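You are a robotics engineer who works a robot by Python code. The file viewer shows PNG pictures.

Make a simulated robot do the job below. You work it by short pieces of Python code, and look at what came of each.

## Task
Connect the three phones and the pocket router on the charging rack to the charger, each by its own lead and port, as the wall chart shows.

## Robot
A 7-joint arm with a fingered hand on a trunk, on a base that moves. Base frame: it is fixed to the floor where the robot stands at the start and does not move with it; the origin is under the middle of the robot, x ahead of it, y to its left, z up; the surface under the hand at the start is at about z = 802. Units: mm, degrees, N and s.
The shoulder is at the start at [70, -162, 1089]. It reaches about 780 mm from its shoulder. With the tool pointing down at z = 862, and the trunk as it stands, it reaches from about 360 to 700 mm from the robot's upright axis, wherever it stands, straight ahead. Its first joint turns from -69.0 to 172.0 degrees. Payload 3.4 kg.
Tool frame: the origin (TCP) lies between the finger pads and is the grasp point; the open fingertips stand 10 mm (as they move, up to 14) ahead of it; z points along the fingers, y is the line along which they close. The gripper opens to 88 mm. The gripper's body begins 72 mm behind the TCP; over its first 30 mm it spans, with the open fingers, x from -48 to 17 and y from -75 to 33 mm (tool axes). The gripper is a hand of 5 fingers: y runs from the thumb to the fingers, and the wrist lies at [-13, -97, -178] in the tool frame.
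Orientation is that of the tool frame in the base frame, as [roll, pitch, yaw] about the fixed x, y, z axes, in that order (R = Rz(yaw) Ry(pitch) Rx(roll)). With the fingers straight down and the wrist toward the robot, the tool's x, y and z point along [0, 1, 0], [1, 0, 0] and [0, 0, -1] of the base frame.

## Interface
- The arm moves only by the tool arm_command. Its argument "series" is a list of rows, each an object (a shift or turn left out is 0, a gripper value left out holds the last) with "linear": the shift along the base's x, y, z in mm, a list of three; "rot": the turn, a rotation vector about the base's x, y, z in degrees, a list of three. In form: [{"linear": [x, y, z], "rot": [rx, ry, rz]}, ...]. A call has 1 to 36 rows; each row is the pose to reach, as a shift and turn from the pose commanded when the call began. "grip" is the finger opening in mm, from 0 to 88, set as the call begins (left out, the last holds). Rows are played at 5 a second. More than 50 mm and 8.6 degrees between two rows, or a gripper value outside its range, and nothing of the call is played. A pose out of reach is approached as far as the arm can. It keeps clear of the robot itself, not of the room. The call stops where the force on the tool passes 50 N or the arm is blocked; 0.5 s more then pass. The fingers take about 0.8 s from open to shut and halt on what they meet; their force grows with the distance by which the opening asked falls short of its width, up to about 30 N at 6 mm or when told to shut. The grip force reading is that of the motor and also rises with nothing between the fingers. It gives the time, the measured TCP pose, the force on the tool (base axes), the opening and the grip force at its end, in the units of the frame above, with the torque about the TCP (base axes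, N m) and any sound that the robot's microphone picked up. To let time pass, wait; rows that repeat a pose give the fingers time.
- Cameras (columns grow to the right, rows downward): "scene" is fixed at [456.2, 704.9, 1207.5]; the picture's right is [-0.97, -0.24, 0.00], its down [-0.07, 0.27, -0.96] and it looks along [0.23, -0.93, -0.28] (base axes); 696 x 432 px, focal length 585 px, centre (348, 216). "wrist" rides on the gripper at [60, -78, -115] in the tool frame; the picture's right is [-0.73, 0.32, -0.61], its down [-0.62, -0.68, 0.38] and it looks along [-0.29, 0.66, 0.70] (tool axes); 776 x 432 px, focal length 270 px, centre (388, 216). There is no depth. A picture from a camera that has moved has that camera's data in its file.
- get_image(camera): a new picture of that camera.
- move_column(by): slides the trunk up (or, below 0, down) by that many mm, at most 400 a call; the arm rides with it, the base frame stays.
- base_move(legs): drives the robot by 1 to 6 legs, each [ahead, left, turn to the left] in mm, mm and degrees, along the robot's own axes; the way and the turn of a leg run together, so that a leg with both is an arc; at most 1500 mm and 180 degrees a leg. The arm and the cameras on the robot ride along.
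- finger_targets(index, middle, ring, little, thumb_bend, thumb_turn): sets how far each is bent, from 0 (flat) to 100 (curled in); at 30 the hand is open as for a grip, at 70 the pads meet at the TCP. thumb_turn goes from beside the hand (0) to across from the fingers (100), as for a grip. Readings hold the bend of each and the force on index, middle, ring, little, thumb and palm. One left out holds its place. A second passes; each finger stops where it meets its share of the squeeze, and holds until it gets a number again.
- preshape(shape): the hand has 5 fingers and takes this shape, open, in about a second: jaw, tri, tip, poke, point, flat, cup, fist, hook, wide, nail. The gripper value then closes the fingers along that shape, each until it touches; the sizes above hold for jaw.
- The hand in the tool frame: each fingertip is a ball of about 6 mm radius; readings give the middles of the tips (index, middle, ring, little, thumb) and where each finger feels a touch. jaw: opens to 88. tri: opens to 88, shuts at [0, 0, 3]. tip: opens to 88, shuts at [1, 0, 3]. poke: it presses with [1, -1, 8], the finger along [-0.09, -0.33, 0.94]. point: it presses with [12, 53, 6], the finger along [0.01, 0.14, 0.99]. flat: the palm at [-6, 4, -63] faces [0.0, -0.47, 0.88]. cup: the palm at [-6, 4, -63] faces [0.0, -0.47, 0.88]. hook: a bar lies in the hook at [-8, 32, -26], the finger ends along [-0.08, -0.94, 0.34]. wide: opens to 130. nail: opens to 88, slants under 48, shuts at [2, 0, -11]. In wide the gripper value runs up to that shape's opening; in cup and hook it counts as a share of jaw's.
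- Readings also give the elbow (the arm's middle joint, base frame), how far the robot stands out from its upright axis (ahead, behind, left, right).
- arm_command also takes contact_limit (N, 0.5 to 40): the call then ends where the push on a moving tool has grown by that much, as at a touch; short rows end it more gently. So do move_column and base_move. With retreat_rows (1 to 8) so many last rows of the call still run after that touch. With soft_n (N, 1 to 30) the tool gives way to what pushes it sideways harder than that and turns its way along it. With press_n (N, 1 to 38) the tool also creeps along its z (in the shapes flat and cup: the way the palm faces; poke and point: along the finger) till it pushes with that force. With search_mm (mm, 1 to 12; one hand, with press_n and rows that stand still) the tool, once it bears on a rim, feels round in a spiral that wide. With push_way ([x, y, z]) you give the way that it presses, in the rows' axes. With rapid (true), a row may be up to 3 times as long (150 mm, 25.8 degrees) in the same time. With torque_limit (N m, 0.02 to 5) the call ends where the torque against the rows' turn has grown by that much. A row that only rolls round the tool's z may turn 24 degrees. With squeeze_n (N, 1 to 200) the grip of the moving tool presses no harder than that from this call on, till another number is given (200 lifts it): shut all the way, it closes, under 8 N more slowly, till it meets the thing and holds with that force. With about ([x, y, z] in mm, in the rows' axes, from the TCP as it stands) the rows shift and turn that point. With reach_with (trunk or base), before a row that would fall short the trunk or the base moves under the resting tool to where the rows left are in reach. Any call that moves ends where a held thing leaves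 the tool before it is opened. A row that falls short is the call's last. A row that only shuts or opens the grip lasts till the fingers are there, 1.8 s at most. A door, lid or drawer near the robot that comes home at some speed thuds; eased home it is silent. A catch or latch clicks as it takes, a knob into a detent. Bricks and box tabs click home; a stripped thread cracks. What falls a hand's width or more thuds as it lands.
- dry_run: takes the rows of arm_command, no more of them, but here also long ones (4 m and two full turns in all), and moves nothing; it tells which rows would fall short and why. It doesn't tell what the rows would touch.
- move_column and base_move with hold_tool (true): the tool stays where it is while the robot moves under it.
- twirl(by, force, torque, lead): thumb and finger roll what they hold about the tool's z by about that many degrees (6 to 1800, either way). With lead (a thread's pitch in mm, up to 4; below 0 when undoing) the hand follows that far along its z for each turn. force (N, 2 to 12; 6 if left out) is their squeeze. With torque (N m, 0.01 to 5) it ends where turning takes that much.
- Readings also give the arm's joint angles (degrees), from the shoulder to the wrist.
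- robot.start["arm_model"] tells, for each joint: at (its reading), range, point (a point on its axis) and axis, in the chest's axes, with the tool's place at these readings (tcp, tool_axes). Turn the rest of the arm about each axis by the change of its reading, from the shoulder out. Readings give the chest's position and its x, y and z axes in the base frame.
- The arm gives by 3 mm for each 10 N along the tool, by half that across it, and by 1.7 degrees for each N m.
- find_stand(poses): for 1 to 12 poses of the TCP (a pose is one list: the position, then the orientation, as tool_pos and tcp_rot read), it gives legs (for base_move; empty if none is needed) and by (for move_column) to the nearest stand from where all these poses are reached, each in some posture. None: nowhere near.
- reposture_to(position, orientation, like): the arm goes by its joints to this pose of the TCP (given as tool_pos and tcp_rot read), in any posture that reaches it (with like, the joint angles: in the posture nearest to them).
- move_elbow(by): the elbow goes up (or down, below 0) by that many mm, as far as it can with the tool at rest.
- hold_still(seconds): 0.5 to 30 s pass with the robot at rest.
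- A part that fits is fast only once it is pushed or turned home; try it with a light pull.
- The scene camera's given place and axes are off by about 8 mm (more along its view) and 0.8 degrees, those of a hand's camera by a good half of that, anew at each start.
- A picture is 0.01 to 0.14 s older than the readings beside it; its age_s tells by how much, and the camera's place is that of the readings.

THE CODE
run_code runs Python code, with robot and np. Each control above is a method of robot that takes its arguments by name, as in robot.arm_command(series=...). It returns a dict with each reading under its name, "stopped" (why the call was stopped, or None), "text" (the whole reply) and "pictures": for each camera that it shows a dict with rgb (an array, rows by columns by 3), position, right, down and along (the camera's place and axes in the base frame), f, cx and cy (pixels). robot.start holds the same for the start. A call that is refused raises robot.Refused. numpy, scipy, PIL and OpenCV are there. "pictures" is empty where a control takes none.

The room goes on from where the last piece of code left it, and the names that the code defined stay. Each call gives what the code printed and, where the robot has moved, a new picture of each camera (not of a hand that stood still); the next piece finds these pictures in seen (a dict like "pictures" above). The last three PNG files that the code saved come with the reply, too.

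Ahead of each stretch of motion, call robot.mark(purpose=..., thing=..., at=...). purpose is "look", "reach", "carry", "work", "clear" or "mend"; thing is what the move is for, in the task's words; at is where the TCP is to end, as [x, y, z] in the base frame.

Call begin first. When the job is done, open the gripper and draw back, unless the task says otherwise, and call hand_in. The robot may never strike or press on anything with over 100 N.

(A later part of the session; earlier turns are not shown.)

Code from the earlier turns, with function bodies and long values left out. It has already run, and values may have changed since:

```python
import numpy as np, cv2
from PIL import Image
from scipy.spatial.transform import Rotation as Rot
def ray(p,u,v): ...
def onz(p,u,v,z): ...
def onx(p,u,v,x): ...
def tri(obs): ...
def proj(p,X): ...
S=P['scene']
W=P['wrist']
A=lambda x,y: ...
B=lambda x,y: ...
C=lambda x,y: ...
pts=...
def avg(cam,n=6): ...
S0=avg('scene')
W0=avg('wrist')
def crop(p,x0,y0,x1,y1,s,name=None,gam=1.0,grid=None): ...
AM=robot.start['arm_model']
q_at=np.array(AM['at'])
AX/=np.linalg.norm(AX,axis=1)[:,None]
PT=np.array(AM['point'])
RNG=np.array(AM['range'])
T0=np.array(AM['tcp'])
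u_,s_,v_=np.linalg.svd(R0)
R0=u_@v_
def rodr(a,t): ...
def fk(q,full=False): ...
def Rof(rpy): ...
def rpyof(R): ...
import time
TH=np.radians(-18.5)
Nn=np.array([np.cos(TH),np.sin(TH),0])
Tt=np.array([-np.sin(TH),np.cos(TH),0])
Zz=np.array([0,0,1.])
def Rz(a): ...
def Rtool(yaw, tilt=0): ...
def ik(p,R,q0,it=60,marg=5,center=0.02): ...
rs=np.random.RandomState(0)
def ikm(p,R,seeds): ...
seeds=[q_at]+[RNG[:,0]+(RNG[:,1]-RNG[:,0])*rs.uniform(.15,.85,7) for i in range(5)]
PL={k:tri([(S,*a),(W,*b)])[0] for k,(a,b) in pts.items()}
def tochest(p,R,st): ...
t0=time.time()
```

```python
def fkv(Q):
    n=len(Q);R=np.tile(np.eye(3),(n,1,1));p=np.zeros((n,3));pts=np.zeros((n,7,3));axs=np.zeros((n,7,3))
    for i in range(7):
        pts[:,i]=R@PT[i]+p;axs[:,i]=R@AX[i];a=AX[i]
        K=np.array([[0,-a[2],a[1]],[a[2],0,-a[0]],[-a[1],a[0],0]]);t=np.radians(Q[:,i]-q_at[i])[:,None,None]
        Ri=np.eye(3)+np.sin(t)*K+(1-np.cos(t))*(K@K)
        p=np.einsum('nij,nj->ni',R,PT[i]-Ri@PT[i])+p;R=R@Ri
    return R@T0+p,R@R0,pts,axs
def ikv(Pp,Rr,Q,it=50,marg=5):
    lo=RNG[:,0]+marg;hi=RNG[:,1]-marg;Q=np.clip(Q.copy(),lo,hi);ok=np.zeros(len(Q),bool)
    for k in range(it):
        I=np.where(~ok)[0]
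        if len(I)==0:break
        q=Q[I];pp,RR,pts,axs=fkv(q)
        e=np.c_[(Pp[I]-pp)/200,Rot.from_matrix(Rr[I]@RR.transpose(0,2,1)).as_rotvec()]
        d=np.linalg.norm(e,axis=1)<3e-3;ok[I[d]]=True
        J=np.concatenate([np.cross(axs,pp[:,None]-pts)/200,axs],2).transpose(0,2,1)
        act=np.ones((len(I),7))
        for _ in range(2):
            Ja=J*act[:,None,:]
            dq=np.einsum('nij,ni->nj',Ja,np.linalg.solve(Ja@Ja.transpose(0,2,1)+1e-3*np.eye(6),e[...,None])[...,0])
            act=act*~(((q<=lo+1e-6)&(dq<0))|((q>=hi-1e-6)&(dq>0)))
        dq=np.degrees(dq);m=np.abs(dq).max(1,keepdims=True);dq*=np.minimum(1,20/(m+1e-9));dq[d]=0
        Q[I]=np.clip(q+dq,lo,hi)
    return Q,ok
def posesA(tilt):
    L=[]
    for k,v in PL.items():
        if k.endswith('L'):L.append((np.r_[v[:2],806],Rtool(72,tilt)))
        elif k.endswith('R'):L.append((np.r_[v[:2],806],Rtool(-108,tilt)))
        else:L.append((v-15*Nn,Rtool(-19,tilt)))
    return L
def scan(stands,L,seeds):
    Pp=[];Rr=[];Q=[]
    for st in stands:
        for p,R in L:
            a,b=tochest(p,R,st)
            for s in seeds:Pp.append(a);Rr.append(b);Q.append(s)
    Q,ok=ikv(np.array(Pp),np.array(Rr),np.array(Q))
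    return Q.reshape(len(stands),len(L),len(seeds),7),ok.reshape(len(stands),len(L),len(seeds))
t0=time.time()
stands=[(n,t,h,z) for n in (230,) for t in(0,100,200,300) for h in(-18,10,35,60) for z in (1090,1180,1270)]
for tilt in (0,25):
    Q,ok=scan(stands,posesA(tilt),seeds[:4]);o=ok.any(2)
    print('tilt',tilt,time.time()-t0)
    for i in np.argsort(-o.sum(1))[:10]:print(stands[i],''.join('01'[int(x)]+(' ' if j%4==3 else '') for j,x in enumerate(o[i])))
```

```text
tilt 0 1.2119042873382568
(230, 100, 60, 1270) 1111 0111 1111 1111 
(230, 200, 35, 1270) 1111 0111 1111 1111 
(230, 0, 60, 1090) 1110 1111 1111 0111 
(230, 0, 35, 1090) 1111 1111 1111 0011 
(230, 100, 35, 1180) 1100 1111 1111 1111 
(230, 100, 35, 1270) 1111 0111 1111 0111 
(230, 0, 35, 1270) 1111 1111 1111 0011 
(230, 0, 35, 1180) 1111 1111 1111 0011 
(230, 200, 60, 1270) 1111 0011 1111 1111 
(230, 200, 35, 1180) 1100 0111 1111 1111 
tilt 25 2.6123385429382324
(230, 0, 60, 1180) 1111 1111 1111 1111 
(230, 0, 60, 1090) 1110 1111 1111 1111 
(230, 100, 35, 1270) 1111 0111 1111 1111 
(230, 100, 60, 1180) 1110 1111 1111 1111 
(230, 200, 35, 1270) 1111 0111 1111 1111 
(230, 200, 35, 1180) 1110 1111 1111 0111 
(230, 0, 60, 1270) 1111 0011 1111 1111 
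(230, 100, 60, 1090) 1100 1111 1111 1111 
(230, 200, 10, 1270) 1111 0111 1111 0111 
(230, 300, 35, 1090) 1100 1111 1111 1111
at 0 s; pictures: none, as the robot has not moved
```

```python
def BP(n,t,z): return n*Nn+t*Tt+z*Zz
def interp(way,step=40,rstep=10):
    out=[]
    for (p0,y0,t0_),(p1,y1,t1_) in zip(way[:-1],way[1:]):
        k=int(max(1,np.ceil(np.linalg.norm(p1-p0)/step),np.ceil(abs(y1-y0)/rstep)))
        for i in range(1,k+1):
            s=i/k;out.append((p0+(p1-p0)*s,Rtool(y0+(y1-y0)*s,t0_+(t1_-t0_)*s)))
    return out
def jobway(tilt):
    way=[]
    for a,b in [('blueR','p4'),('blueL','router'),('greenR','p1'),('greenL','white'),('redL','p3'),('redR','purple'),('yelR','p2'),('yelL','redph')]:
        y=72 if a.endswith('L') else -108;v=PL[a];s=PL[b]
        way+=[(np.r_[v[:2],880],y,tilt,a),(np.r_[v[:2],807],y,tilt,a),(np.r_[v[:2],870],y,tilt,a),(s-90*Nn+10*Zz,-19,tilt,b),(s-12*Nn,-19,tilt,b),(s-40*Nn+50*Zz,-19,tilt,b)]
    return way
MID=RNG.mean(1);HALF=(RNG[:,1]-RNG[:,0])/2
def track(stands,path,Q0):
    Q=Q0.copy();ns=len(stands);errs=[];margs=[];Qs=[]
    st=np.array(stands,float);c=st[:,[0]]*Nn+st[:,[1]]*Tt+st[:,[3]]*Zz;Rh=Rot.from_euler('z',st[:,[2]],degrees=True).as_matrix()
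    for p,R in path:
        Pp=np.einsum('nji,nj->ni',Rh,p-c);Rr=Rh.transpose(0,2,1)@R
        for k in range(8):
            pp,RR,pts,axs=fkv(Q)
            e=np.c_[(Pp-pp)/200,Rot.from_matrix(Rr@RR.transpose(0,2,1)).as_rotvec()]
            J=np.concatenate([np.cross(axs,pp[:,None]-pts)/200,axs],2).transpose(0,2,1)
            m=np.minimum(Q-RNG[:,0],RNG[:,1]-Q);w=np.clip(m/15,0.02,1)
            x=(Q-MID)/HALF;g=-np.clip(x**5,-1,1)*0.15
            Jw=J*w[:,None,:];G=Jw@J.transpose(0,2,1)+1e-4*np.eye(6)
            dq=g+np.einsum('nij,ni->nj',Jw,np.linalg.solve(G,(e-np.einsum('nij,nj->ni',J,g))[...,None])[...,0])
            dq=np.degrees(dq);mm=np.abs(dq).max(1,keepdims=True);dq*=np.minimum(1,8/(mm+1e-9))
            Q=np.clip(Q+dq,RNG[:,0],RNG[:,1])
        errs.append(np.linalg.norm(e,axis=1));mg=np.minimum(Q-RNG[:,0],RNG[:,1]-Q);margs.append(mg.min(1));Qs.append(Q.copy())
    return np.array(errs),np.array(margs),np.array(Qs)
t0=time.time()
stands=[(n,t,h,z) for n in (235,265) for t in(-50,0,50,100,150,200) for h in(20,30,40,50,60,72) for z in (1090,1140,1190,1240,1290)]
way=jobway(15);path=interp([(BP(680,150,1000),72,0)]+[w[:3] for w in way])
print(len(path))
E,M,QS=track(stands,[path[0]]*5+path,np.tile(q_at,(len(stands),1)))
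E=E[8:];M=M[8:]
score=(E>0.02).sum(0)*10-M.min(0)+(M<8).sum(0)*0.2
for i in np.argsort(score)[:15]:print(stands[i],(E[:,i]>0.02).sum(),round(E[:,i].max(),3),round(M[:,i].min(),1),(M[:,i]<8).sum(),QS[8:,i].min(0).round(),QS[8:,i].max(0).round())
print(time.time()-t0)
```

```text
228
(235, -50, 72, 1090) 0 0.0 1.1 39 [ -64.  107. -102.   57. -142.   35.  -42.] [ 26. 144.   1. 143.   0.  78.  32.]
(235, -50, 72, 1140) 3 0.278 0.0 17 [ -66.   99. -102.   53. -149.   29.  -35.] [ 17. 139.   5. 141.   0.  79.  32.]
(265, -50, 72, 1090) 3 0.038 0.0 70 [ -60.  108. -104.   66. -142.   29.  -35.] [ 28. 144.   7. 144.  -3.  81.  40.]
(235, 0, 60, 1140) 4 0.249 0.0 33 [ -66.  103.  -92.   63. -151.   31.  -39.] [  9. 147.  13. 144. -13.  77.  41.]
(265, -50, 72, 1140) 4 0.122 0.0 35 [ -66.  100. -104.   62. -148.   23.  -30.] [ 15. 147.   8. 144.  -3.  77.  39.]
(235, 0, 72, 1190) 7 0.493 0.0 25 [ -66.   89. -115.   58. -163.   22.  -27.] [ 18. 141.   3. 144.  10.  77.  44.]
(235, 0, 60, 1090) 7 0.109 0.0 61 [ -63.  104.  -93.   66. -145.   38.  -43.] [ 20. 147.  13. 144.  -8.  78.  38.]
(235, 0, 72, 1140) 8 0.202 0.0 33 [ -66.   98. -115.   67. -157.   21.  -34.] [ 31. 143.  -3. 144.   8.  74.  31.]
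(235, -50, 72, 1290) 7 0.109 0.0 101 [ -17.   42. -147.   15. -161.   26.  -38.] [ 97. 114. -42. 133.  -2.  81.  51.]
(235, -50, 60, 1090) 9 0.353 0.0 49 [ -66.  114.  -82.   48. -137.   41.  -43.] [ 11. 147.  21. 137.  -8.  81.  46.]
(235, -50, 72, 1190) 11 0.628 0.0 27 [ -66.   88. -101.   51. -153.   26.  -38.] [  5. 147.   4. 140.   1.  73.  40.]
(265, -50, 72, 1190) 11 0.505 0.0 34 [ -66.   86. -103.   59. -154.   20.  -37.] [  4. 147.   8. 144.  -1.  73.  49.]
(235, -50, 60, 1140) 12 0.607 0.0 38 [ -66.  105.  -79.   48. -143.   35.  -35.] [  2. 147.  21. 139. -15.  79.  48.]
(265, 0, 72, 1190) 12 0.585 0.0 45 [ -66.   90. -119.   70. -160.   19.  -23.] [ 14. 147.   5. 144.   9.  77.  54.]
(265, 0, 60, 1140) 12 0.25 0.0 67 [ -66.  107.  -94.   71. -150.   25.  -32.] [  8. 146.  23. 144. -17.  81.  49.]
12.372079133987427
at 0 s; pictures: none, as the robot has not moved
```

```python
def bestmarg(stands,L,seeds,it=60):
    st=np.array(stands,float);c=st[:,[0]]*Nn+st[:,[1]]*Tt+st[:,[3]]*Zz;Rh=Rot.from_euler('z',st[:,[2]],degrees=True).as_matrix()
    res=[];Qb=[]
    for p,R in L:
        Pp=np.einsum('nji,nj->ni',Rh,p-c);Rr=Rh.transpose(0,2,1)@R
        best=np.full(len(st),-99.);qb=np.zeros((len(st),7))
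        for s in seeds:
            Q=np.tile(s,(len(st),1)).astype(float)
            for k in range(it):
                pp,RR,pts,axs=fkv(Q)
                e=np.c_[(Pp-pp)/200,Rot.from_matrix(Rr@RR.transpose(0,2,1)).as_rotvec()]
                J=np.concatenate([np.cross(axs,pp[:,None]-pts)/200,axs],2).transpose(0,2,1)
                a=Q-RNG[:,0];b=RNG[:,1]-Q;mn=np.minimum(a,b).min(1,keepdims=True)
                g=(np.exp(-(a-mn)/6)-np.exp(-(b-mn)/6))*(0.2 if k<it-6 else 0)
                G=J@J.transpose(0,2,1)+1e-3*np.eye(6)
                dq=g+np.einsum('nij,ni->nj',J,np.linalg.solve(G,(e-np.einsum('nij,nj->ni',J,g))[...,None])[...,0])
                dq=np.degrees(dq);mm=np.abs(dq).max(1,keepdims=True);dq*=np.minimum(1,15/(mm+1e-9));Q=Q+dq
            m=np.minimum(Q-RNG[:,0],RNG[:,1]-Q).min(1);m[np.linalg.norm(e,axis=1)>0.01]=-99
            u=m>best;best[u]=m[u];qb[u]=Q[u]
        res.append(best);Qb.append(qb)
    return np.array(res).T,np.array(Qb).transpose(1,0,2)
keys=['blueR','yelR','blueL','yelL','purple','p2','router']
sd=[np.array([0,110,-60,90,-80,50,0.]),np.array([70,60,-100,80,-80,50,0.]),np.array([70,50,-60,80,-60,50,-90.])]
stands=[(n,t,h,z) for n in (250,285) for t in(0,60,120,180,240) for h in(0,15,30,45,60) for z in (1130,1180,1230,1280)]
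t0=time.time()
for tilt in (15,):
    LA=dict(zip(PL.keys(),posesA(tilt)))
    Mg,Qb=bestmarg(stands,[LA[k] for k in keys],sd)
    for i in np.argsort(-Mg.min(1))[:12]:print(stands[i],Mg[i].round())
    i=np.argmax(Mg.min(1));print(Qb[i].round())
print(time.time()-t0)
ps=[list(np.round(p,1))+list(np.round(rpyof(R),1)) for p,R in [LA[k] for k in keys]]
print(robot.find_stand(poses=[[float(x) for x in p] for p in ps])['text'])
```

```text
(250, 0, 60, 1280) [15. 42.  1. -0.  3.  7. 34.]
(285, 60, 30, 1280) [13. 30.  4. -2. -1.  5.  4.]
(285, 0, 45, 1280) [18. 34.  6.  0. -2.  5.  6.]
(285, 0, 45, 1230) [13. 24.  9. -1. -2.  1. 19.]
(285, 0, 60, 1280) [24. 36.  1. -2.  4.  5. 32.]
(285, 120, 15, 1180) [ 0.  7. 10. -3. -2.  1. 11.]
(285, 60, 30, 1180) [ 1. 17. 11. -2. -3. -1. 21.]
(250, 120, 15, 1230) [ 1. 14.  7. -2. -3.  3.  2.]
(250, 60, 45, 1280) [13. 42. -1. -3.  3.  6. 21.]
(250, 120, 15, 1180) [-2.  5. 12. -1. -3.  1.  9.]
(250, 60, 30, 1230) [ 5. 21.  8. -1. -3.  2. -2.]
(250, 0, 60, 1230) [16. 32.  5. -3.  0. -2. 36.]
[[  20.   77. -114.   49.  -15.   66.    8.]
 [  -5.   86.  -86.  102.  -46.   27.   41.]
 [  63.   67. -125.   88. -163.   50.  -18.]
 [  71.   40. -142.  111. -154.   81.   11.]
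 [  73.   40. -137.   38.  -72.   78.   -7.]
 [  78.   74. -133.   86. -101.   74.   14.]
 [ -20.   97.  -63.  100. -116.   47.   24.]]
5.48121976852417
legs: [[375.0, -75.0, 0.0], [0.0, 0.0, 30.0]]
by: 100.0
at 0 s; pictures: scene, wrist
```

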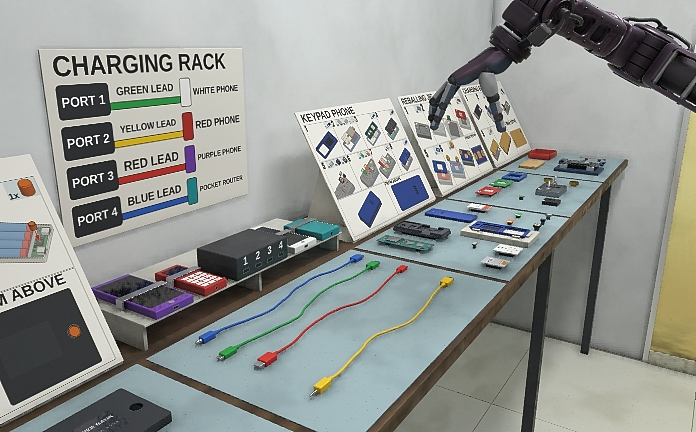

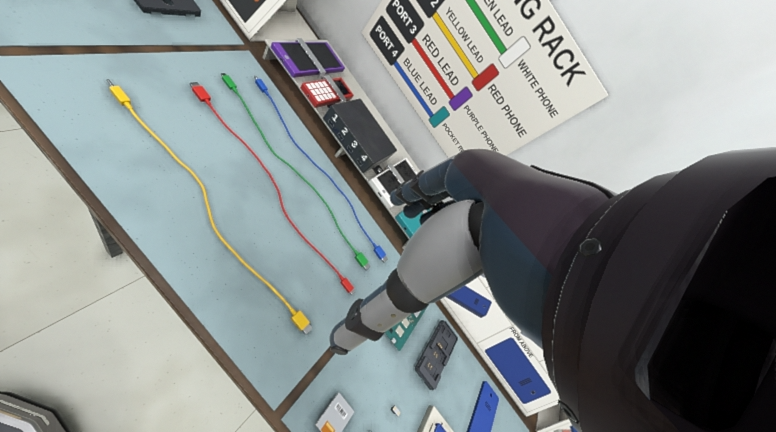

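```python
def bestmarg(stands,L,seeds,it=70):
    st=np.array(stands,float);c=st[:,[0]]*Nn+st[:,[1]]*Tt+st[:,[3]]*Zz;Rh=Rot.from_euler('z',st[:,[2]],degrees=True).as_matrix()
    res=[];Qb=[]
    for p,R in L:
        Pp=np.einsum('nji,nj->ni',Rh,p-c);Rr=Rh.transpose(0,2,1)@R
        best=np.full(len(st),-99.);qb=np.zeros((len(st),7))
        for s in seeds:
            Q=np.tile(s,(len(st),1)).astype(float)
            for k in range(it):
                pp,RR,pts,axs=fkv(Q)
                e=np.c_[(Pp-pp)/200,Rot.from_matrix(Rr@RR.transpose(0,2,1)).as_rotvec()]
                m=np.minimum(Q-RNG[:,0],RNG[:,1]-Q).min(1);m[np.linalg.norm(e,axis=1)>0.012]=-99
                u=m>best;best[u]=m[u];qb[u]=Q[u]
                J=np.concatenate([np.cross(axs,pp[:,None]-pts)/200,axs],2).transpose(0,2,1)
                a=Q-RNG[:,0];b=RNG[:,1]-Q;mn=np.minimum(a,b).min(1,keepdims=True)
                g=(np.exp(-(a-mn)/4)-np.exp(-(b-mn)/4))
                G=J@J.transpose(0,2,1)+1e-4*np.eye(6)
                pin=lambda v:np.einsum('nij,ni->nj',J,np.linalg.solve(G,v[...,None])[...,0])
                gn=g-pin(np.einsum('nij,nj->ni',J,g));gn/=np.linalg.norm(gn,axis=1,keepdims=True)+0.03
                dq=np.degrees(pin(e)+gn*0.22*(1-k/it)**2);mm=np.abs(dq).max(1,keepdims=True);dq*=np.minimum(1,15/(mm+1e-9));Q=Q+dq
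        res.append(best);Qb.append(qb)
    return np.array(res).T,np.array(Qb).transpose(1,0,2)
stands=[(n,t,h,z) for n in (265,) for t in(-60,0,60,120,180,240,300,360) for h in(-20,0,15,30,45,60,72) for z in (1080,1130,1180,1230,1280,1330)]
t0=time.time()
for tilt in (15,):
    LA=dict(zip(PL.keys(),posesA(tilt)))
    Mg,Qb=bestmarg(stands,[LA[k] for k in keys],sd)
    print(keys)
    for i in np.argsort(-Mg.min(1))[:14]:print(stands[i],Mg[i].round())
    i=np.argmax(Mg.min(1));print(Qb[i].round())
    print('w/o R')
    for i in np.argsort(-Mg[:,2:].min(1))[:8]:print(stands[i],Mg[i].round())
print(time.time()-t0)
```

```text
['blueR', 'yelR', 'blueL', 'yelL', 'purple', 'p2', 'router']
(265, -60, 72, 1080) [16. 10. 26.  5.  5. 17. 12.]
(265, 0, 60, 1280) [20. 39.  1.  0.  5.  7. 34.]
(265, 0, 60, 1330) [13. 51. -0.  4.  4. 15. 32.]
(265, -60, 72, 1280) [17. 40.  6.  4. -0.  9. 42.]
(265, 0, 60, 1080) [19.  8. 22. -0.  4. 15. 15.]
(265, 60, 30, 1230) [ 8. 24.  8. -1. -1.  3.  6.]
(265, 120, 15, 1280) [ 6. 22.  3. -1. -1.  6.  8.]
(265, 120, 15, 1180) [ 1.  7. 11. -2. -1.  2. 11.]
(265, 0, 45, 1230) [11. 27. 10.  0. -2.  2. 21.]
(265, 180, 0, 1080) [-1. 18. 22.  1. -2.  1. 13.]
(265, 60, 30, 1280) [11. 30.  5.  0. -2.  6.  7.]
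(265, 60, 30, 1180) [ 1. 21. 13. -1. -2. -0. 21.]
(265, 0, 72, 1130) [19. 18. 12. -2. 10. 24. 24.]
(265, 180, 0, 1180) [-2.  5. 11. -2. -0.  3.  3.]
[[ -13.  115.  -94.   87.    0.   65.   -2.]
 [  14.  127. -105.  134.  -37.   34.   36.]
 [  -9.  110.  -34.  115. -138.   55.  -31.]
 [ -53.  141.    6.  139. -129.   71.   16.]
 [ -61.  141.  -16.   64.  -38.   76.  -16.]
 [ -21.  130.  -41.  105.  -67.   64.    2.]
 [   6.  135.  -90.  123.  -94.   43.    5.]]
w/o R
(265, -60, 72, 1080) [16. 10. 26.  5.  5. 17. 12.]
(265, 0, 60, 1280) [20. 39.  1.  0.  5.  7. 34.]
(265, 0, 60, 1330) [13. 51. -0.  4.  4. 15. 32.]
(265, -60, 72, 1280) [17. 40.  6.  4. -0.  9. 42.]
(265, 0, 60, 1080) [19.  8. 22. -0.  4. 15. 15.]
(265, 180, 0, 1130) [-5.  9. 17.  1. -1.  2. 12.]
(265, 360, -20, 1330) [-99.  13.   4.  -1.   9.  14.  30.]
(265, 60, 30, 1230) [ 8. 24.  8. -1. -1.  3.  6.]
9.769553184509277
at 0 s; pictures: none, as the robot has not moved
```

```python
rs=np.random.RandomState(1)
sd2=sd+[np.array([0,20,0,90,0,-50,0.]),np.array([0,20,0,90,0,50,0.]),np.array([20,40,-40,80,90,-50,90.]),np.array([20,40,-40,80,90,-50,-90.]),np.array([20,40,-40,80,-90,50,90.]),np.array([20,40,-40,80,0,-50,120.]),np.array([20,40,-40,80,0,-50,-120.])]
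stands=[(n,t,h,z) for n in (265,) for t in(0,60,120,180,240,300,360) for h in(-20,0,15,30,45,60) for z in (1130,1180,1230,1280,1330)]
t0=time.time()
for tilt in (15,):
    LA=dict(zip(PL.keys(),posesA(tilt)))
    out=[bestmarg(stands,[LA[k] for k in keys],[s],50) for s in sd2]
    MM=np.array([o[0] for o in out]);QQ=np.array([o[1] for o in out]);Mg=MM.max(0)
    print(keys)
    for i in np.argsort(-Mg.min(1))[:14]:print(stands[i],Mg[i].round(),MM[:,i].argmax(0))
    i=np.argmax(Mg.min(1));print(np.array([QQ[MM[:,i,j].argmax(),i,j] for j in range(len(keys))]).round())
print(time.time()-t0)
```

```text
['blueR', 'yelR', 'blueL', 'yelL', 'purple', 'p2', 'router']
(265, 120, 45, 1280) [16. 44. 24. 18. 15. 20. 34.] [1 0 5 6 4 3 0]
(265, 60, 60, 1280) [19. 43. 24. 15. 26. 28. 38.] [1 0 5 8 4 3 0]
(265, 60, 45, 1280) [17. 39. 22. 15. 17. 16. 30.] [1 1 4 8 4 4 3]
(265, 120, 60, 1280) [13. 49. 27. 19. 26. 30. 38.] [0 1 8 3 4 4 6]
(265, 60, 45, 1330) [13. 46. 31. 20. 16. 18. 28.] [1 0 6 8 4 4 3]
(265, 0, 60, 1280) [20. 39. 23. 13. 16. 26. 34.] [1 0 4 6 4 3 7]
(265, 180, 45, 1280) [12. 50. 28. 19. 15. 24. 30.] [1 1 8 3 4 3 1]
(265, 120, 45, 1230) [15. 34. 21. 12. 14. 21. 35.] [1 0 5 6 4 3 7]
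(265, 60, 45, 1230) [13. 29. 20.  9. 14. 15. 32.] [1 0 8 6 4 4 3]
(265, 60, 60, 1230) [22. 33. 21.  9. 25. 29. 35.] [0 0 5 3 4 3 0]
(265, 120, 60, 1230) [19. 39. 20.  9. 25. 32. 39.] [0 7 3 3 3 4 6]
(265, 180, 45, 1230) [16. 40. 25.  8. 13. 25. 32.] [1 0 8 3 4 3 1]
(265, 60, 60, 1330) [ 8. 55. 32. 20. 24. 28. 39.] [1 8 4 8 4 3 0]
(265, 0, 45, 1230) [11. 28. 21.  7.  8. 12. 27.] [1 7 8 3 4 4 3]
[[  33.   76. -123.   49.  -27.   65.    6.]
 [  -4.   87.  -87.  100.  -61.   30.   41.]
 [  18.   68.  -67.  100.    4.  -57.  137.]
 [ -29.   -5.   -0.  121.  -32.  -63.   73.]
 [  77.   -8.  127.   70.   36.   47.  -50.]
 [  72.   -3.  124.   99.  -99.  -29.   77.]
 [ -27.   98.  -57.  102. -129.   47.   23.]]
15.100691556930542
at 0 s; pictures: none, as the robot has not moved
```

```python
cur_p=np.array(robot.start['tool_pos']);cur_R=Rof(robot.start['tcp_rot']);chest0=np.array(robot.start['chest position'])
def rows_from(poses,p0,R0_):
    return [{'linear':[float(x) for x in p-p0],'rot':[float(x) for x in np.degrees(Rot.from_matrix(R@R0_.T).as_rotvec())]} for p,R in poses]
def virt(st,way):
    L=[]
    for w in way:
        a,b=tochest(w[0],Rtool(w[1],w[2]),st);L.append((a+chest0,b))
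    return L
def shortway(pairs,tilt):
    way=[]
    for a,b in pairs:
        y=72 if a.endswith('L') else -108;v=PL[a];s=PL[b]
        way+=[(np.r_[v[:2],870],y,tilt,a),(np.r_[v[:2],807],y,tilt,a),(s-90*Nn+10*Zz,-19,tilt,b),(s-12*Nn,-19,tilt,b)]
    return way
st=(265,120,45,1260)
way=[(BP(700,100,980),20,10,'x'),(BP(700,0,950),-50,15,'x')]+shortway([('blueR','p4'),('blueL','router'),('yelR','p2'),('yelL','purple')],15)
t0=time.time()
r=robot.dry_run(series=rows_from(virt(st,way),cur_p,cur_R));print(r.keys());print(r['text']);print(time.time()-t0)
```

```text
dict_keys(['stopped', 'text', 'would fall short', 'fingertips at the last pose, as now bent (base frame)', 'pictures'])
would fall short: row 1, 2, 3, 4, 5, 7, 8, 9, 11, 12, 13, 14, 15, 16, 17, 18 (row 1: joint 3, 6 at its end (1 is at the shoulder); short by 327.0 mm and 79.0 degrees; another posture of the arm reaches the last pose; with reach_with the robot looks for a place from which the rows are in reach)
fingertips at the last pose, as now bent (base frame): [[366.0, -437.0, 679.0], [359.0, -426.0, 674.0], [353.0, -413.0, 674.0], [348.0, -397.0, 686.0], [453.0, -389.0, 679.0]]
5.942758798599243
at 0 s; pictures: scene, wrist
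```

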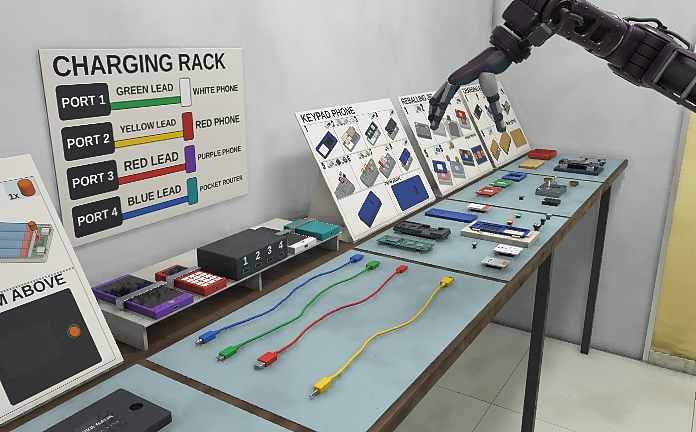

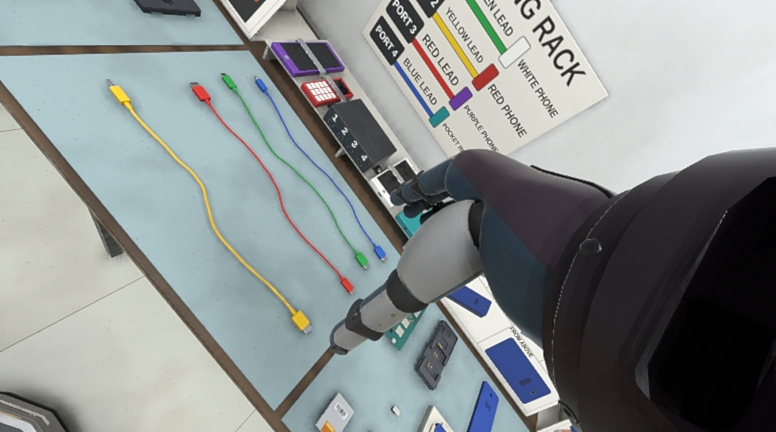

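```python
pz,Rz0,ptz,axz=fk(np.zeros(7),True)
print(axz.round(2),ptz.round(),pz.round())
Sh=ptz[1].copy();El=ptz[3].copy();Wr=ptz[5].copy()
w_tool=Rz0.T@(Wr-pz);print(w_tool)
def rodv(a,t):
    t=np.asarray(t);a=np.asarray(a)
    K=np.zeros(a.shape[:-1]+(3,3));K[...,0,1]=-a[...,2];K[...,0,2]=a[...,1];K[...,1,0]=a[...,2];K[...,1,2]=-a[...,0];K[...,2,0]=-a[...,1];K[...,2,1]=a[...,0]
    return np.eye(3)+np.sin(t)[...,None,None]*K+(1-np.cos(t))[...,None,None]*(K@K)
q4s=np.linspace(0,170,341);W4=np.einsum('nij,j->ni',rodv(axz[3],np.radians(q4s)),Wr-El)+El-Sh;D4=np.linalg.norm(W4,axis=1);i0=D4.argmax();print(q4s[i0],D4.max(),np.interp(144,q4s,D4))
def dec3(R,a1,a2,a3):
    # R=Rot(a1,x)Rot(a2,y)Rot(a3,z); two solutions
    a2=a2-a1*(a1@a2);a2/=np.linalg.norm(a2);e1=np.cross(a2,a1);Bm=np.array([e1,a2,a1]).T
    off=np.arctan2(a3@e1,a3@a1)
    M=Bm.T@R@rodr(a2,-off)@Bm
    b=np.arccos(np.clip(M[...,2,2],-1,1));a=np.arctan2(M[...,1,2],M[...,0,2]);c=np.arctan2(M[...,2,1],-M[...,2,0])
    s1=np.stack([a,b-off,c],-1);s2=np.stack([a+np.pi,-b-off,c+np.pi],-1)
    return (np.degrees(np.stack([s1,s2],-2))+180)%360-180
PSI=np.radians(np.arange(0,360,5))
def ik_all(Pp,Rr):
    w=Pp+Rr@w_tool-Sh;d=np.linalg.norm(w,axis=1);u=w/d[:,None]
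    q4=np.interp(-d,-D4[i0:],q4s[i0:]);far=D4.max()-d
    R4=rodv(axz[3],np.radians(q4));w0=np.einsum('nij,j->ni',R4,Wr-El)+El-Sh;u0=w0/np.linalg.norm(w0,axis=1)[:,None]
    def fr(u,v):
        v=v-u*(u*v).sum(-1,keepdims=True);v/=np.linalg.norm(v,axis=-1,keepdims=True);return np.stack([u,v,np.cross(u,v)],-1)
    F0=fr(u0,np.tile(El-Sh,(len(d),1)));F1=fr(u,np.tile([0,0.3,1.],(len(d),1)))
    Rs=rodv(u[:,None,:]*np.ones((1,len(PSI),1)),PSI[None]*np.ones((len(d),1)))@(F1@F0.transpose(0,2,1))[:,None]
    qs=dec3(Rs,*axz[:3]);Rw=(Rs@R4[:,None]).transpose(0,1,3,2)@(Rr@Rz0.T)[:,None];qw=dec3(Rw,*axz[4:])
    Q=np.zeros((len(d),len(PSI),2,2,7));Q[...,:3]=qs[:,:,:,None];Q[...,3]=q4[:,None,None,None];Q[...,4:]=qw[:,:,None]
    m=np.minimum(Q-RNG[:,0],RNG[:,1]-Q).min(-1);m=np.minimum(m,np.where(far>8,99,-50)[:,None,None,None])
    return Q.reshape(len(d),-1,7),m.reshape(len(d),-1)
Q,m=ik_all(T0[None],R0[None]);j=np.abs(Q[0]-q_at).sum(1).argmin();print(Q[0,j],fk(Q[0,j]))
def dp(st,path,maxstep=22):
    X=[tochest(p,R,st) for p,R in path];Q,m=ik_all(np.array([x[0] for x in X]),np.array([x[1] for x in X]))
    if m.max(1).min()<0:return m.max(1).min()-100,None
    I=np.where(m[0]>0)[0];V=m[0][I];hist=[(I,None)]
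    for k in range(1,len(path)):
        J=np.where(m[k]>0)[0];D=np.abs(Q[k][J][:,None]-Q[k-1][I][None]).max(2)
        C_=np.where(D<maxstep,V[None]-D*1e-4,-1);b=C_.argmax(1);Vn=np.minimum(C_.max(1),m[k][J]+0.)
        keep=Vn>0
        if not keep.any():return -100+k/len(path),None
        I=J[keep];V=Vn[keep];hist.append((I,b[keep]))
    a=V.argmax();val=V[a];out=[]
    for k in range(len(path)-1,-1,-1):
        out.append(Q[k][hist[k][0][a]]);a=hist[k][1][a] if k else 0
    return val,np.array(out[::-1])
def testpath(tilt):
    way=shortway([('blueR','p4'),('blueL','router'),('yelR','white'),('yelL','purple'),('redR','purple')],tilt)
    return interp([w[:3] for w in way],30,6)
path=testpath(15);print(len(path))
stands=[(n,t,h,z) for n in (265,) for t in(-60,0,60,120,180,240,300,360) for h in(-40,-20,0,15,30,45,60,75) for z in (1080,1130,1180,1230,1280,1330)]
t0=time.time();res=[dp(s,path) for s in stands];print(time.time()-t0)
for i in np.argsort([-r[0] for r in res])[:14]:
    v,q=res[i];print(stands[i],round(v,1),*( (q.min(0).round(),q.max(0).round()) if q is not None else ()))
```

```text
[[ 0. -1.  0.]
 [-1. -0. -0.]
 [ 0. -0. -1.]
 [-0. -1.  0.]
 [ 0. -0. -1.]
 [-0. -1.  0.]
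 [ 0. -0. -1.]] [[  69.  -93.    0.]
 [  69. -160.    0.]
 [  69. -160.  -92.]
 [  98. -160. -309.]
 [  69. -160. -392.]
 [  70. -161. -570.]
 [  70. -161. -625.]] [  40. -149. -770.]
[ -12.54  -96.89 -177.72]
11.5 572.7683252607533 234.71946655258526
[ -59.02  -56.51  -85.61  106.91  -95.98   82.02 -129.07] (array([ 87.67, 219.93, 218.36]), array([[ 0.83,  0.13, -0.55],
       [-0.39,  0.83, -0.4 ],
       [ 0.4 ,  0.54,  0.74]]))
169
17.64752745628357
(265, 120, 0, 1080) -101.8
(265, 120, 15, 1080) -103.4
(265, 60, 15, 1080) -104.1
(265, 180, 0, 1080) -104.5
(265, 60, 30, 1080) -104.6
(265, 120, 15, 1130) -107.5
(265, 60, 30, 1130) -109.6
(265, 0, 45, 1080) -109.8
(265, 180, 0, 1130) -110.6
(265, 180, 15, 1130) -110.7
(265, 0, 30, 1080) -112.2
(265, 240, 0, 1130) -112.6
(265, 120, 30, 1080) -113.1
(265, 180, 15, 1080) -114.2
at 0 s; pictures: none, as the robot has not moved
```

```python
def dec3(R,a1,a2,a3):
    a2=a2-a1*(a1@a2);a2/=np.linalg.norm(a2);e1=np.cross(a2,a1);Bm=np.array([e1,a2,a1]).T
    off=np.arctan2(a3@e1,a3@a1)
    M=Bm.T@R@rodr(a2,off)@Bm
    b=np.arccos(np.clip(M[...,2,2],-1,1));a=np.arctan2(M[...,1,2],M[...,0,2]);c=np.arctan2(M[...,2,1],-M[...,2,0])
    s1=np.stack([a,b-off,c],-1);s2=np.stack([a+np.pi,-b-off,c+np.pi],-1)
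    return (np.degrees(np.stack([s1,s2],-2))+180)%360-180
Q,m=ik_all(T0[None],R0[None]);j=np.abs(Q[0]-q_at).sum(1).argmin();print(Q[0,j],fk(Q[0,j])[0])
t0=time.time();res=[dp(s,path) for s in stands];print(time.time()-t0)
for i in np.argsort([-r[0] for r in res])[:24]:
    v,q=res[i];print(stands[i],round(v,1),*( (q.min(0).round(),q.max(0).round()) if q is not None else ()))
```

```text
[ 121.     56.5   -94.4   106.91  -95.98   82.02 -129.07] [ 504.91 -206.55    0.82]
18.44988465309143
(265, -60, 75, 1130) 0.1 [  72.  -22.   88.   61.  -78.  -53. -149.] [160.  75. 145. 144.  98.  73.   9.]
(265, -60, 60, 1080) -99.3
(265, 60, 45, 1330) -99.3
(265, 180, 30, 1280) -99.3
(265, 120, 45, 1280) -99.3
(265, 120, 30, 1280) -99.3
(265, 60, 45, 1280) -99.3
(265, -60, 75, 1180) -99.3
(265, 180, 15, 1280) -99.8
(265, 0, 60, 1280) -99.9
(265, 60, 60, 1280) -99.9
(265, 180, 45, 1280) -100.1
(265, 0, 75, 1230) -100.1
(265, 180, 15, 1230) -100.3
(265, -60, 75, 1230) -101.0
(265, 120, 30, 1230) -101.3
(265, 180, 0, 1230) -101.4
(265, 120, 60, 1280) -101.7
(265, 240, 0, 1230) -101.9
(265, 240, 15, 1230) -102.0
(265, 60, 75, 1230) -102.1
(265, 60, 60, 1230) -102.1
(265, -60, 60, 1130) -102.3
(265, -60, 60, 1180) -102.3
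at 0 s; pictures: none, as the robot has not moved
```

```python
PAIRS=[('blueR','p4'),('blueL','router'),('greenR','p1'),('greenL','white'),('redL','p3'),('redR','purple'),('yelR','p2'),('yelL','redph')]
def carry(a,b,tilt):
    y=72 if a.endswith('L') else -108;v=PL[a];s=PL[b]
    return interp([(np.r_[v[:2],800],y,tilt),(np.r_[v[:2],807],y,tilt),(np.r_[v[:2],850],y,tilt),(s-90*Nn+5*Zz,-19,tilt),(s-12*Nn,-19,tilt)],40,8)
CP=[carry(a,b,15) for a,b in PAIRS]
ts=(-60,0,60,120,180,240,300,360);hs=(-40,-20,0,15,30,45,60,75);zs=(1030,1080,1130,1180,1230,1280,1330,1380)
t0=time.time()
RES={}
for t in ts:
    for h in hs:
        for z in zs:
            RES[(265,t,h,z)]=[dp((265,t,h,z),p,28) for p in CP]
print(time.time()-t0)
KS=list(RES);VV=np.array([[r[0] for r in RES[k]] for k in KS])
for i in np.argsort(-VV.min(1))[:8]:print(KS[i],VV[i].round())
print('trunk free')
V2=VV.reshape(-1,len(zs),8)
for i in np.argsort(-V2.max(1).min(1))[:12]:print(KS[i*len(zs)][:3],V2[i].max(0).round(),np.array(zs)[V2[i].argmax(0)])
print('best each')
for j in range(8):
    i=VV[:,j].argmax();print(PAIRS[j],KS[i],VV[i,j].round())
```

```text
31.116445064544678
(265, -60, 75, 1130) [16.  6. 22.  9. 10. 15. 11.  2.]
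(265, -60, 75, 1180) [18. 11. 23. 14. 15. 15. 17.  2.]
(265, -60, 75, 1230) [16. 18. 12. 20. 14. 12. 17.  2.]
(265, -60, 60, 1080) [14.  1. 15.  8.  8.  4.  4.  1.]
(265, 60, 75, 1230) [15.  9. 11. 13.  9.  7. 22.  1.]
(265, -60, 75, 1080) [12.  2. 18.  5.  7. 13.  8.  1.]
(265, 0, 75, 1180) [17.  9. 26.  9.  7. 23. 17.  0.]
(265, -60, 60, 1030) [ 8.  0. 15.  6.  5.  1.  2.  0.]
trunk free
(265, 0, 75) [17. 21. 26. 19. 14. 25. 25.  8.] [1180 1380 1180 1280 1230 1130 1380 1380]
(265, 300, 30) [ 9. 27. 12. 21. 14.  7. 15.  7.] [1130 1380 1180 1380 1380 1130 1380 1380]
(265, 60, 75) [15. 20. 19. 18. 13. 25. 30.  7.] [1230 1380 1180 1330 1280 1130 1380 1380]
(265, 120, 75) [10. 20. 22. 17. 12. 22. 35.  7.] [1180 1380 1230 1330 1330 1180 1380 1380]
(265, 240, 45) [11. 23. 17. 17. 12. 13. 20.  6.] [1180 1380 1230 1380 1380 1130 1380 1380]
(265, 300, 15) [ 8. 25. 10. 19. 12.  6. 11.  6.] [1130 1380 1130 1380 1380 1330 1130 1380]
(265, 300, 45) [ 6. 27. 17. 22. 15. 15. 26.  9.] [1130 1380 1230 1380 1380 1180 1380 1380]
(265, -60, 75) [18. 21. 23. 20. 15. 15. 20.  6.] [1180 1330 1180 1230 1180 1130 1380 1330]
(265, 180, 60) [11. 20. 12. 15. 10. 18. 25.  6.] [1180 1380 1180 1380 1380 1180 1380 1380]
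(265, 120, 60) [17. 19. 15. 14.  8. 16. 21.  5.] [1230 1380 1180 1280 1380 1080 1380 1380]
(265, 0, 60) [17. 16. 17. 12.  7. 15. 17.  5.] [1180 1280 1080 1380 1380 1130 1380 1380]
(265, 240, 30) [11. 22. 12. 16. 10.  7. 13.  5.] [1180 1380 1180 1380 1380 1330 1230 1380]
best each
('blueR', 'p4') (265, 60, 60, 1230) 19.0
('blueL', 'router') (265, 360, 30, 1380) 32.0
('greenR', 'p1') (265, 0, 75, 1180) 26.0
('greenL', 'white') (265, 360, 30, 1380) 26.0
('redL', 'p3') (265, 360, 45, 1380) 19.0
('redR', 'purple') (265, 0, 75, 1130) 25.0
('yelR', 'p2') (265, 120, 75, 1380) 35.0
('yelL', 'redph') (265, 360, 45, 1380) 11.0
at 0 s; pictures: none, as the robot has not moved
```

```python
def fullpath(pairs,tilt):
    way=[]
    for a,b in pairs:
        y=72 if a.endswith('L') else -108;v=PL[a];s=PL[b]
        way+=[(np.r_[v[:2],865],y,tilt),(np.r_[v[:2],807],y,tilt),(np.r_[v[:2],850],y,tilt),(s-90*Nn+5*Zz,-19,tilt),(s-12*Nn,-19,tilt),(s-40*Nn+40*Zz,-19,tilt)]
    return interp(way,45,9)
path=fullpath([('blueR','p4'),('blueL','router'),('redL','p3'),('redR','purple'),('yelR','p2')],15);print(len(path))
stands=[(n,t,h,z) for n in (190,230,265) for t in(-140,-80,-20,40,100) for h in(60,72,85,100) for z in (1130,1180,1230,1280)]
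t0=time.time();res=[dp(s,path,28) for s in stands];print(time.time()-t0)
yl=carry('yelL','redph',15)
for i in np.argsort([-r[0] for r in res])[:16]:
    v,q=res[i];print(stands[i],round(v,1),*( (q.min(0).round(),q.max(0).round()) if q is not None else ()),[round(dp(stands[i][:3]+(z,),yl,28)[0]) for z in(stands[i][3],1280,1330)])
```

```text
129
11.234369039535522
(230, -20, 72, 1180) 8.4 [ 63. -14.  88.  56. -79. -63. -75.] [157.  88. 137. 136.  46.  71.  29.] [5, 4, 8]
(230, -20, 60, 1180) 8.0 [  71.  -15.   99.   46. -149.  -73.  -77.] [144.  82. 138. 134.  36.  68. 145.] [-103, 1, 5]
(265, -80, 72, 1180) 6.5 [  69.  -14.  102.   43. -158.  -74.  -93.] [151.  80. 138. 136.  63.  62. 145.] [-100, 3, 6]
(230, 40, 60, 1230) 5.4 [  48.  -15.   88.   51. -135.  -75. -124.] [146.  96. 142. 133. 100.  71. 131.] [-100, 1, 5]
(230, -20, 60, 1130) 5.1 [ 88. -17. 107.  54. -72. -45. -69.] [143.  71. 142. 139.  37.  73.  14.] [-102, 1, 5]
(230, 40, 60, 1180) 4.3 [  53.  -18.   87.   62. -143.  -76. -125.] [141.  83. 135. 140.  78.  67. 129.] [-102, 1, 5]
(230, 40, 72, 1180) 4.1 [ 53. -12.  95.  53. -76. -77. -57.] [133.  94. 142. 140.  48.  75.  19.] [-102, 4, 6]
(265, -80, 72, 1130) 3.8 [ 72. -18.  97.  52. -85. -58. -64.] [152.  72. 141. 140.  46.  77.  36.] [1, 3, 6]
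(265, -20, 60, 1230) 3.8 [  44.  -19.   81.   49. -131.  -77.  -80.] [102.  51. 143. 134.   5.  -7. 150.] [-103, -100, 2]
(265, -20, 60, 1180) 3.8 [  65.  -17.   99.   59. -147.  -70.  -99.] [115.  58. 143. 140.  88.  77. 156.] [-105, -100, 2]
(230, -20, 72, 1130) 3.6 [  57.  -16.   84.   62. -157.  -76.  -49.] [161.  80. 125. 140.  12.  73. 145.] [1, 4, 8]
(265, -20, 72, 1230) 3.6 [  57.  -12.   94.   58.  -62.  -55. -122.] [158.  92. 143. 135.  93.  61.  19.] [-100, 1, 4]
(265, -80, 85, 1130) 3.5 [  51.  -10.   66.   58. -156.  -77.  -34.] [162.  83. 124. 140.  26.  73. 145.] [4, 8, 9]
(265, -20, 85, 1180) 3.1 [  36.  -11.  100.   63. -154.  -77.  -31.] [107.  98. 141. 141. -16. -17. 159.] [1, 6, 7]
(265, 40, 60, 1230) 2.7 [  49.  -20.   90.   66. -131.  -78. -123.] [131.  90. 144. 138. 108.  60. 125.] [-104, -101, 1]
(265, 100, 60, 1230) 2.7 [  50.  -20.   98.   59.  -80.  -71. -130.] [153.  94. 143. 141. 107.  61.  44.] [-101, -100, 1]
at 0 s; pictures: none, as the robot has not moved
```

```python
def carryB(a,b,tilt):
    y=252 if a.endswith('L') else 72;v=PL[a];s=PL[b]
    return interp([(np.r_[v[:2],800],y,-tilt),(np.r_[v[:2],807],y,-tilt),(np.r_[v[:2],850],y,-tilt),(s-90*Nn+5*Zz,161,-tilt),(s-12*Nn,161,-tilt)],40,8)
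CPB=[carryB(a,b,30) for a,b in PAIRS]
ts=(-60,60,180,300,420);hs=(-60,-40,-20,0,20,45,72);zs=(980,1050,1130,1210,1290,1370)
t0=time.time();RB={}
for n in (200,265):
  for t in ts:
    for h in hs:
        for z in zs:
            RB[(n,t,h,z)]=[dp((n,t,h,z),p,28) for p in CPB]
print(time.time()-t0)
KB=list(RB);VB=np.array([[r[0] for r in RB[k]] for k in KB])
for i in np.argsort(-VB.min(1))[:8]:
    qq=[r[1] for r in RB[KB[i]] if r[1] is not None];qq=np.vstack(qq);print(KB[i],VB[i].round(),qq.min(0).round(),qq.max(0).round())
print('R only')
for i in np.argsort(-VB[:,[0,2,5,6]].min(1))[:5]:print(KB[i],VB[i].round())
print('best each')
for j in range(8):
    i=VB[:,j].argmax();print(PAIRS[j],KB[i],VB[i,j].round())
for k,j in [((265,0,75,1180),0),((265,0,75,1180),2),((265,0,75,1280),3),((265,360,30,1380),1),((265,360,30,1380),4)]:
    q=RES[k][j][1];print(k,PAIRS[j],RES[k][j][0]);
    for qq in (q[0],q[len(q)//2],q[-1]):
        e=fk(qq,True)[2][3];e=Rz(k[2])@e+BP(k[0],k[1],k[3]);print('  ',qq.round(),'elbow',round(e@Nn),round(e@Tt),round(e[2]))
```

```text
28.967984437942505
(265, 180, 45, 1290) [21. 10. 19. 15. 17. 15.  3. 21.] [ -63.  -19. -105.   44. -129.  -60. -106.] [ 43.  77.  70. 124.  88.  71.  99.]
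(265, 300, 45, 1130) [ 7.  3. 12.  5. 16.  4.  6. 10.] [ -58.  -16. -143.   38. -144.   30.  -87.] [157. 143. 131. 140. 149.  78. 154.]
(265, 180, 45, 1210) [  16.    4.   13.   12.   22.    4. -100.   13.] [ -52.  -17. -143.   67. -133.  -76.  -77.] [ 87. 143.  79. 140. 100.  68. 150.]
(265, 300, 20, 1210) [  18. -100.   22.   16.   21.   11.   15.   19.] [ -50.   -7. -130.   77. -118.  -68.  -91.] [ 81. 119.  73. 133.  84.  65. 154.]
(265, 300, 20, 1130) [  17.    4.   12.   10.   10. -101.    4.   10.] [ -47.   -7. -142.   65. -148.  -67. -139.] [154. 137. 130. 140. 142.  77. 154.]
(265, 300, 0, 1130) [  23.    1.   12.   11.   17.    2. -101.   15.] [ -62.   31. -143.   57. -120.  -58.    2.] [113. 145.  31. 142.  24.  80. 158.]
(265, 180, 20, 1210) [  16.   11.    8.   19.   18.    4. -101.   16.] [ -58.  -10. -130.   53. -145.  -75.  -57.] [ 84. 120.  61. 140.  35.  70. 151.]
(265, 300, 0, 1210) [  27. -101.   19.   14.   21.   13.   11.   24.] [ -46.   -5. -133.   65. -125.  -70.  -96.] [ 88.  84.  60. 133.  96.  67. 133.]
R only
(265, 300, -20, 1370) [  37. -150.   40. -150. -150.   36.   42.   23.]
(265, 420, 0, 1290) [  31. -150.   36. -150.   16.   36.   30.   26.]
(265, 300, 0, 1370) [  44. -150.   42. -150.   13.   40.   30.   32.]
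(200, 300, 0, 1290) [  41. -150.   33. -150.    5.   31.   29.   26.]
(265, 180, 0, 1370) [  33. -150.   31. -150. -150.   32.   29.   33.]
best each
('blueR', 'p4') (265, 300, 0, 1370) 44.0
('blueL', 'router') (265, 60, 45, 1210) 15.0
('greenR', 'p1') (265, 420, -20, 1290) 45.0
('greenL', 'white') (265, 60, 45, 1290) 22.0
('redL', 'p3') (265, 180, 20, 1290) 31.0
('redR', 'purple') (200, 420, 0, 1290) 49.0
('yelR', 'p2') (265, 420, -20, 1290) 43.0
('yelL', 'redph') (265, 60, 45, 1370) 46.0
(265, 0, 75, 1180) ('blueR', 'p4') 16.524687339844515
   [   3.   93. -124.   70.   14.   63.  -15.] elbow 730 83 1172
   [ -0. 114. -90. 106. -53.  44.  14.] elbow 713 97 1281
   [  3. 114. -78. 110. -94.  53.  15.] elbow 713 97 1280
(265, 0, 75, 1180) ('greenR', 'p1') 25.800321038837392
   [  -6.   98. -109.   85.   11.   52.  -13.] elbow 730 90 1198
   [-16. 115. -71. 109. -49.  44.  20.] elbow 707 134 1283
   [-33. 117. -43. 101. -76.  52.  10.] elbow 698 180 1273
(265, 0, 75, 1280) ('greenL', 'white') 18.58481908806426
   [ 56.  -2. 126. 101.  -6. -45. -45.] elbow 417 326 1093
   [ 54.  -4. 125. 119. -29. -43.   7.] elbow 408 319 1085
   [ 34.  17. 120.  98. -63. -62.  66.] elbow 526 235 1034
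(265, 360, 30, 1380) ('blueL', 'router') 32.317981515907405
   [-22.  22.  22.  75.  30. -26.  25.] elbow 471 164 1108
   [-30.  11.  49.  88.   7. -42.  61.] elbow 400 153 1112
   [ -8.  32.  76.  41. -18. -44.  80.] elbow 555 161 1136
(265, 360, 30, 1380) ('redL', 'p3') 18.266396437808506
   [-35.   7.  25.  92.  20. -24.  27.] elbow 369 158 1115
   [-36.   5.  33. 103. -12. -50.  84.] elbow 357 158 1118
   [  5.   9.  68.  75. -36. -62.  86.] elbow 511 284 1081
at 0 s; pictures: none, as the robot has not moved
```

```python
def mixway(pairs,tA=15,tB=40):
    way=[]
    for a,b in pairs:
        y,tl=(-19,tA) if a.endswith('L') else (161,-tB);v=PL[a];s=PL[b]
        way+=[(np.r_[v[:2],865],72,tl),(np.r_[v[:2],807],72,tl),(np.r_[v[:2],850],72,tl),(s-90*Nn+5*Zz,y,tl),(s-12*Nn,y,tl),(s-40*Nn+40*Zz,y,tl)]
    return way
path=interp(mixway([('blueR','p4'),('blueL','router'),('redL','p3'),('redR','purple'),('yelR','p2'),('yelL','redph')]),45,9);print(len(path))
stands=[(n,t,h,z) for n in (200,235,270) for t in(180,240,300,360,420) for h in(0,15,30,45,60) for z in (1290,1330,1370,1410,1445)]
t0=time.time();res=[dp(s,path,28) for s in stands];print(time.time()-t0)
for i in np.argsort([-r[0] for r in res])[:16]:
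    v,q=res[i];print(stands[i],round(v,1),*( (q.min(0).round(),q.max(0).round()) if q is not None else ()))
```

```text
157
22.64549207687378
(200, 180, 60, 1370) 11.3 [ -42.  -12.   26.   42.  -71.  -69. -150.] [ 39.  30. 133. 115. 103. -15. 109.]
(200, 240, 45, 1370) 11.2 [ -41.  -12.   20.   39.  -69.  -70. -153.] [ 40.  31. 133. 115. 103. -14. 107.]
(200, 300, 45, 1330) 10.4 [ -51.  -12.   25.   35.  -63.  -71. -156.] [ 45.  38. 117. 124. 114. -16. 106.]
(235, 240, 30, 1410) 10.1 [ -51.  -13.  -90.   37. -105.  -70.   14.] [ 28.  75.  88. 107.   5.  46. 139.]
(200, 240, 60, 1330) 9.8 [ -53.  -13.   28.   40.  -66.  -71. -153.] [ 41.  32. 134. 124. 111. -19.  93.]
(200, 240, 30, 1370) 9.8 [ -51.  -13.  -40.   47.  -78.  -71. -145.] [ 43.  70.  95. 114. 100.  27. 114.]
(235, 240, 60, 1370) 9.6 [ -53.  -13.   22.   36.  -56.  -71. -159.] [ 28.  25. 137. 117. 105.  -9. 101.]
(235, 180, 45, 1410) 9.6 [-50. -13. -67.  44. -97. -71.  28.] [ 31.  77. 100. 107.   1.  25. 143.]
(200, 360, 15, 1330) 9.5 [ -39.  -13.  -58.   31.  -83.  -71. -140.] [ 48.  82.  96. 122. 100.  53. 142.]
(200, 180, 45, 1370) 9.4 [ -52.  -14.  -14.   52.  -75.  -71. -141.] [ 45.  51. 107. 114. 104.  -5. 115.]
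(200, 300, 15, 1370) 9.2 [-50. -12. -69.  33. -68. -72.   2.] [ 36.  71.  81. 113.  39.  43. 117.]
(270, 300, 30, 1410) 9.2 [ -50.  -14.  -94.   31. -113.  -65.  -82.] [ 19.  78.  83. 110. 148.  72. 152.]
(270, 360, 30, 1370) 9.1 [ -56.  -14.  -91.   34. -150.  -67.  -98.] [ 17.  85.  89. 117. 154.  72. 158.]
(270, 240, 45, 1410) 9.1 [ -55.  -14.  -66.   40.  -97.  -67. -139.] [ 18.  76.  91. 110. 151.  72. 145.]
(235, 300, 30, 1370) 8.9 [ -55.  -14. -114.   45.  -58.  -65. -153.] [ 34.  84.  99. 117. 154.  71.  81.]
(200, 360, 30, 1290) 8.6 [ -52.  -14.   19.   42.  -64.  -72. -151.] [ 54.  51. 108. 131. 122. -25. 112.]
at 0 s; pictures: none, as the robot has not moved
```

```python
robot.mark(purpose='reach',thing='blue lead',at=[704,-330,806])
r=robot.preshape(shape='tip');print(r['text'])
W1=avg('wrist');S1=avg('scene')
crop(S1,410,30,560,150,8,'a.png',0.6)
crop(W1,290,130,600,380,4,'b.png',0.6)
```

```text
time: 0.9
tool_pos: [505.5, -209.8, 1088.8]
tcp_rot: [-180.0, -0.1, 90.0]
ft_force: [-0.3, -1.5, -0.9]
torque: [-0.01, 0.03, -0.02]
gripper_width: 87.9
finger_force: 0.1
shape: tip
bend: [31.0, 90.0, 92.0, 93.0, 33.0, 97.0]
finger forces: [0.0, 0.1, 0.0, 0.0, 0.0, 0.0]
fingertips: [[0.4, 48.9, 2.0], [-7.7, -3.2, -35.2], [-20.3, -6.9, -41.9], [-30.5, -8.4, -46.8], [0.5, -49.2, 0.9]]
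joint angles: [122.8, 56.4, -96.8, 107.0, -95.2, 80.9, -128.9]
elbow: [236.9, -400.5, 1193.7]
trunk travel left (down, up): [-575.0, 365.0]
robot x, y, heading: [1.7, -0.3, 0.0]
stands out: [563.0, 261.0, 261.0, 472.0]
chest position: [0.1, -2.0, 1087.8]
chest axes: [[1.0, 0.0, -0.0006], [0.0, 1.0, 0.0019], [0.0006, -0.0019, 1.0]]
at 1 s; pictures: scene, wrist, a.png, b.png
```

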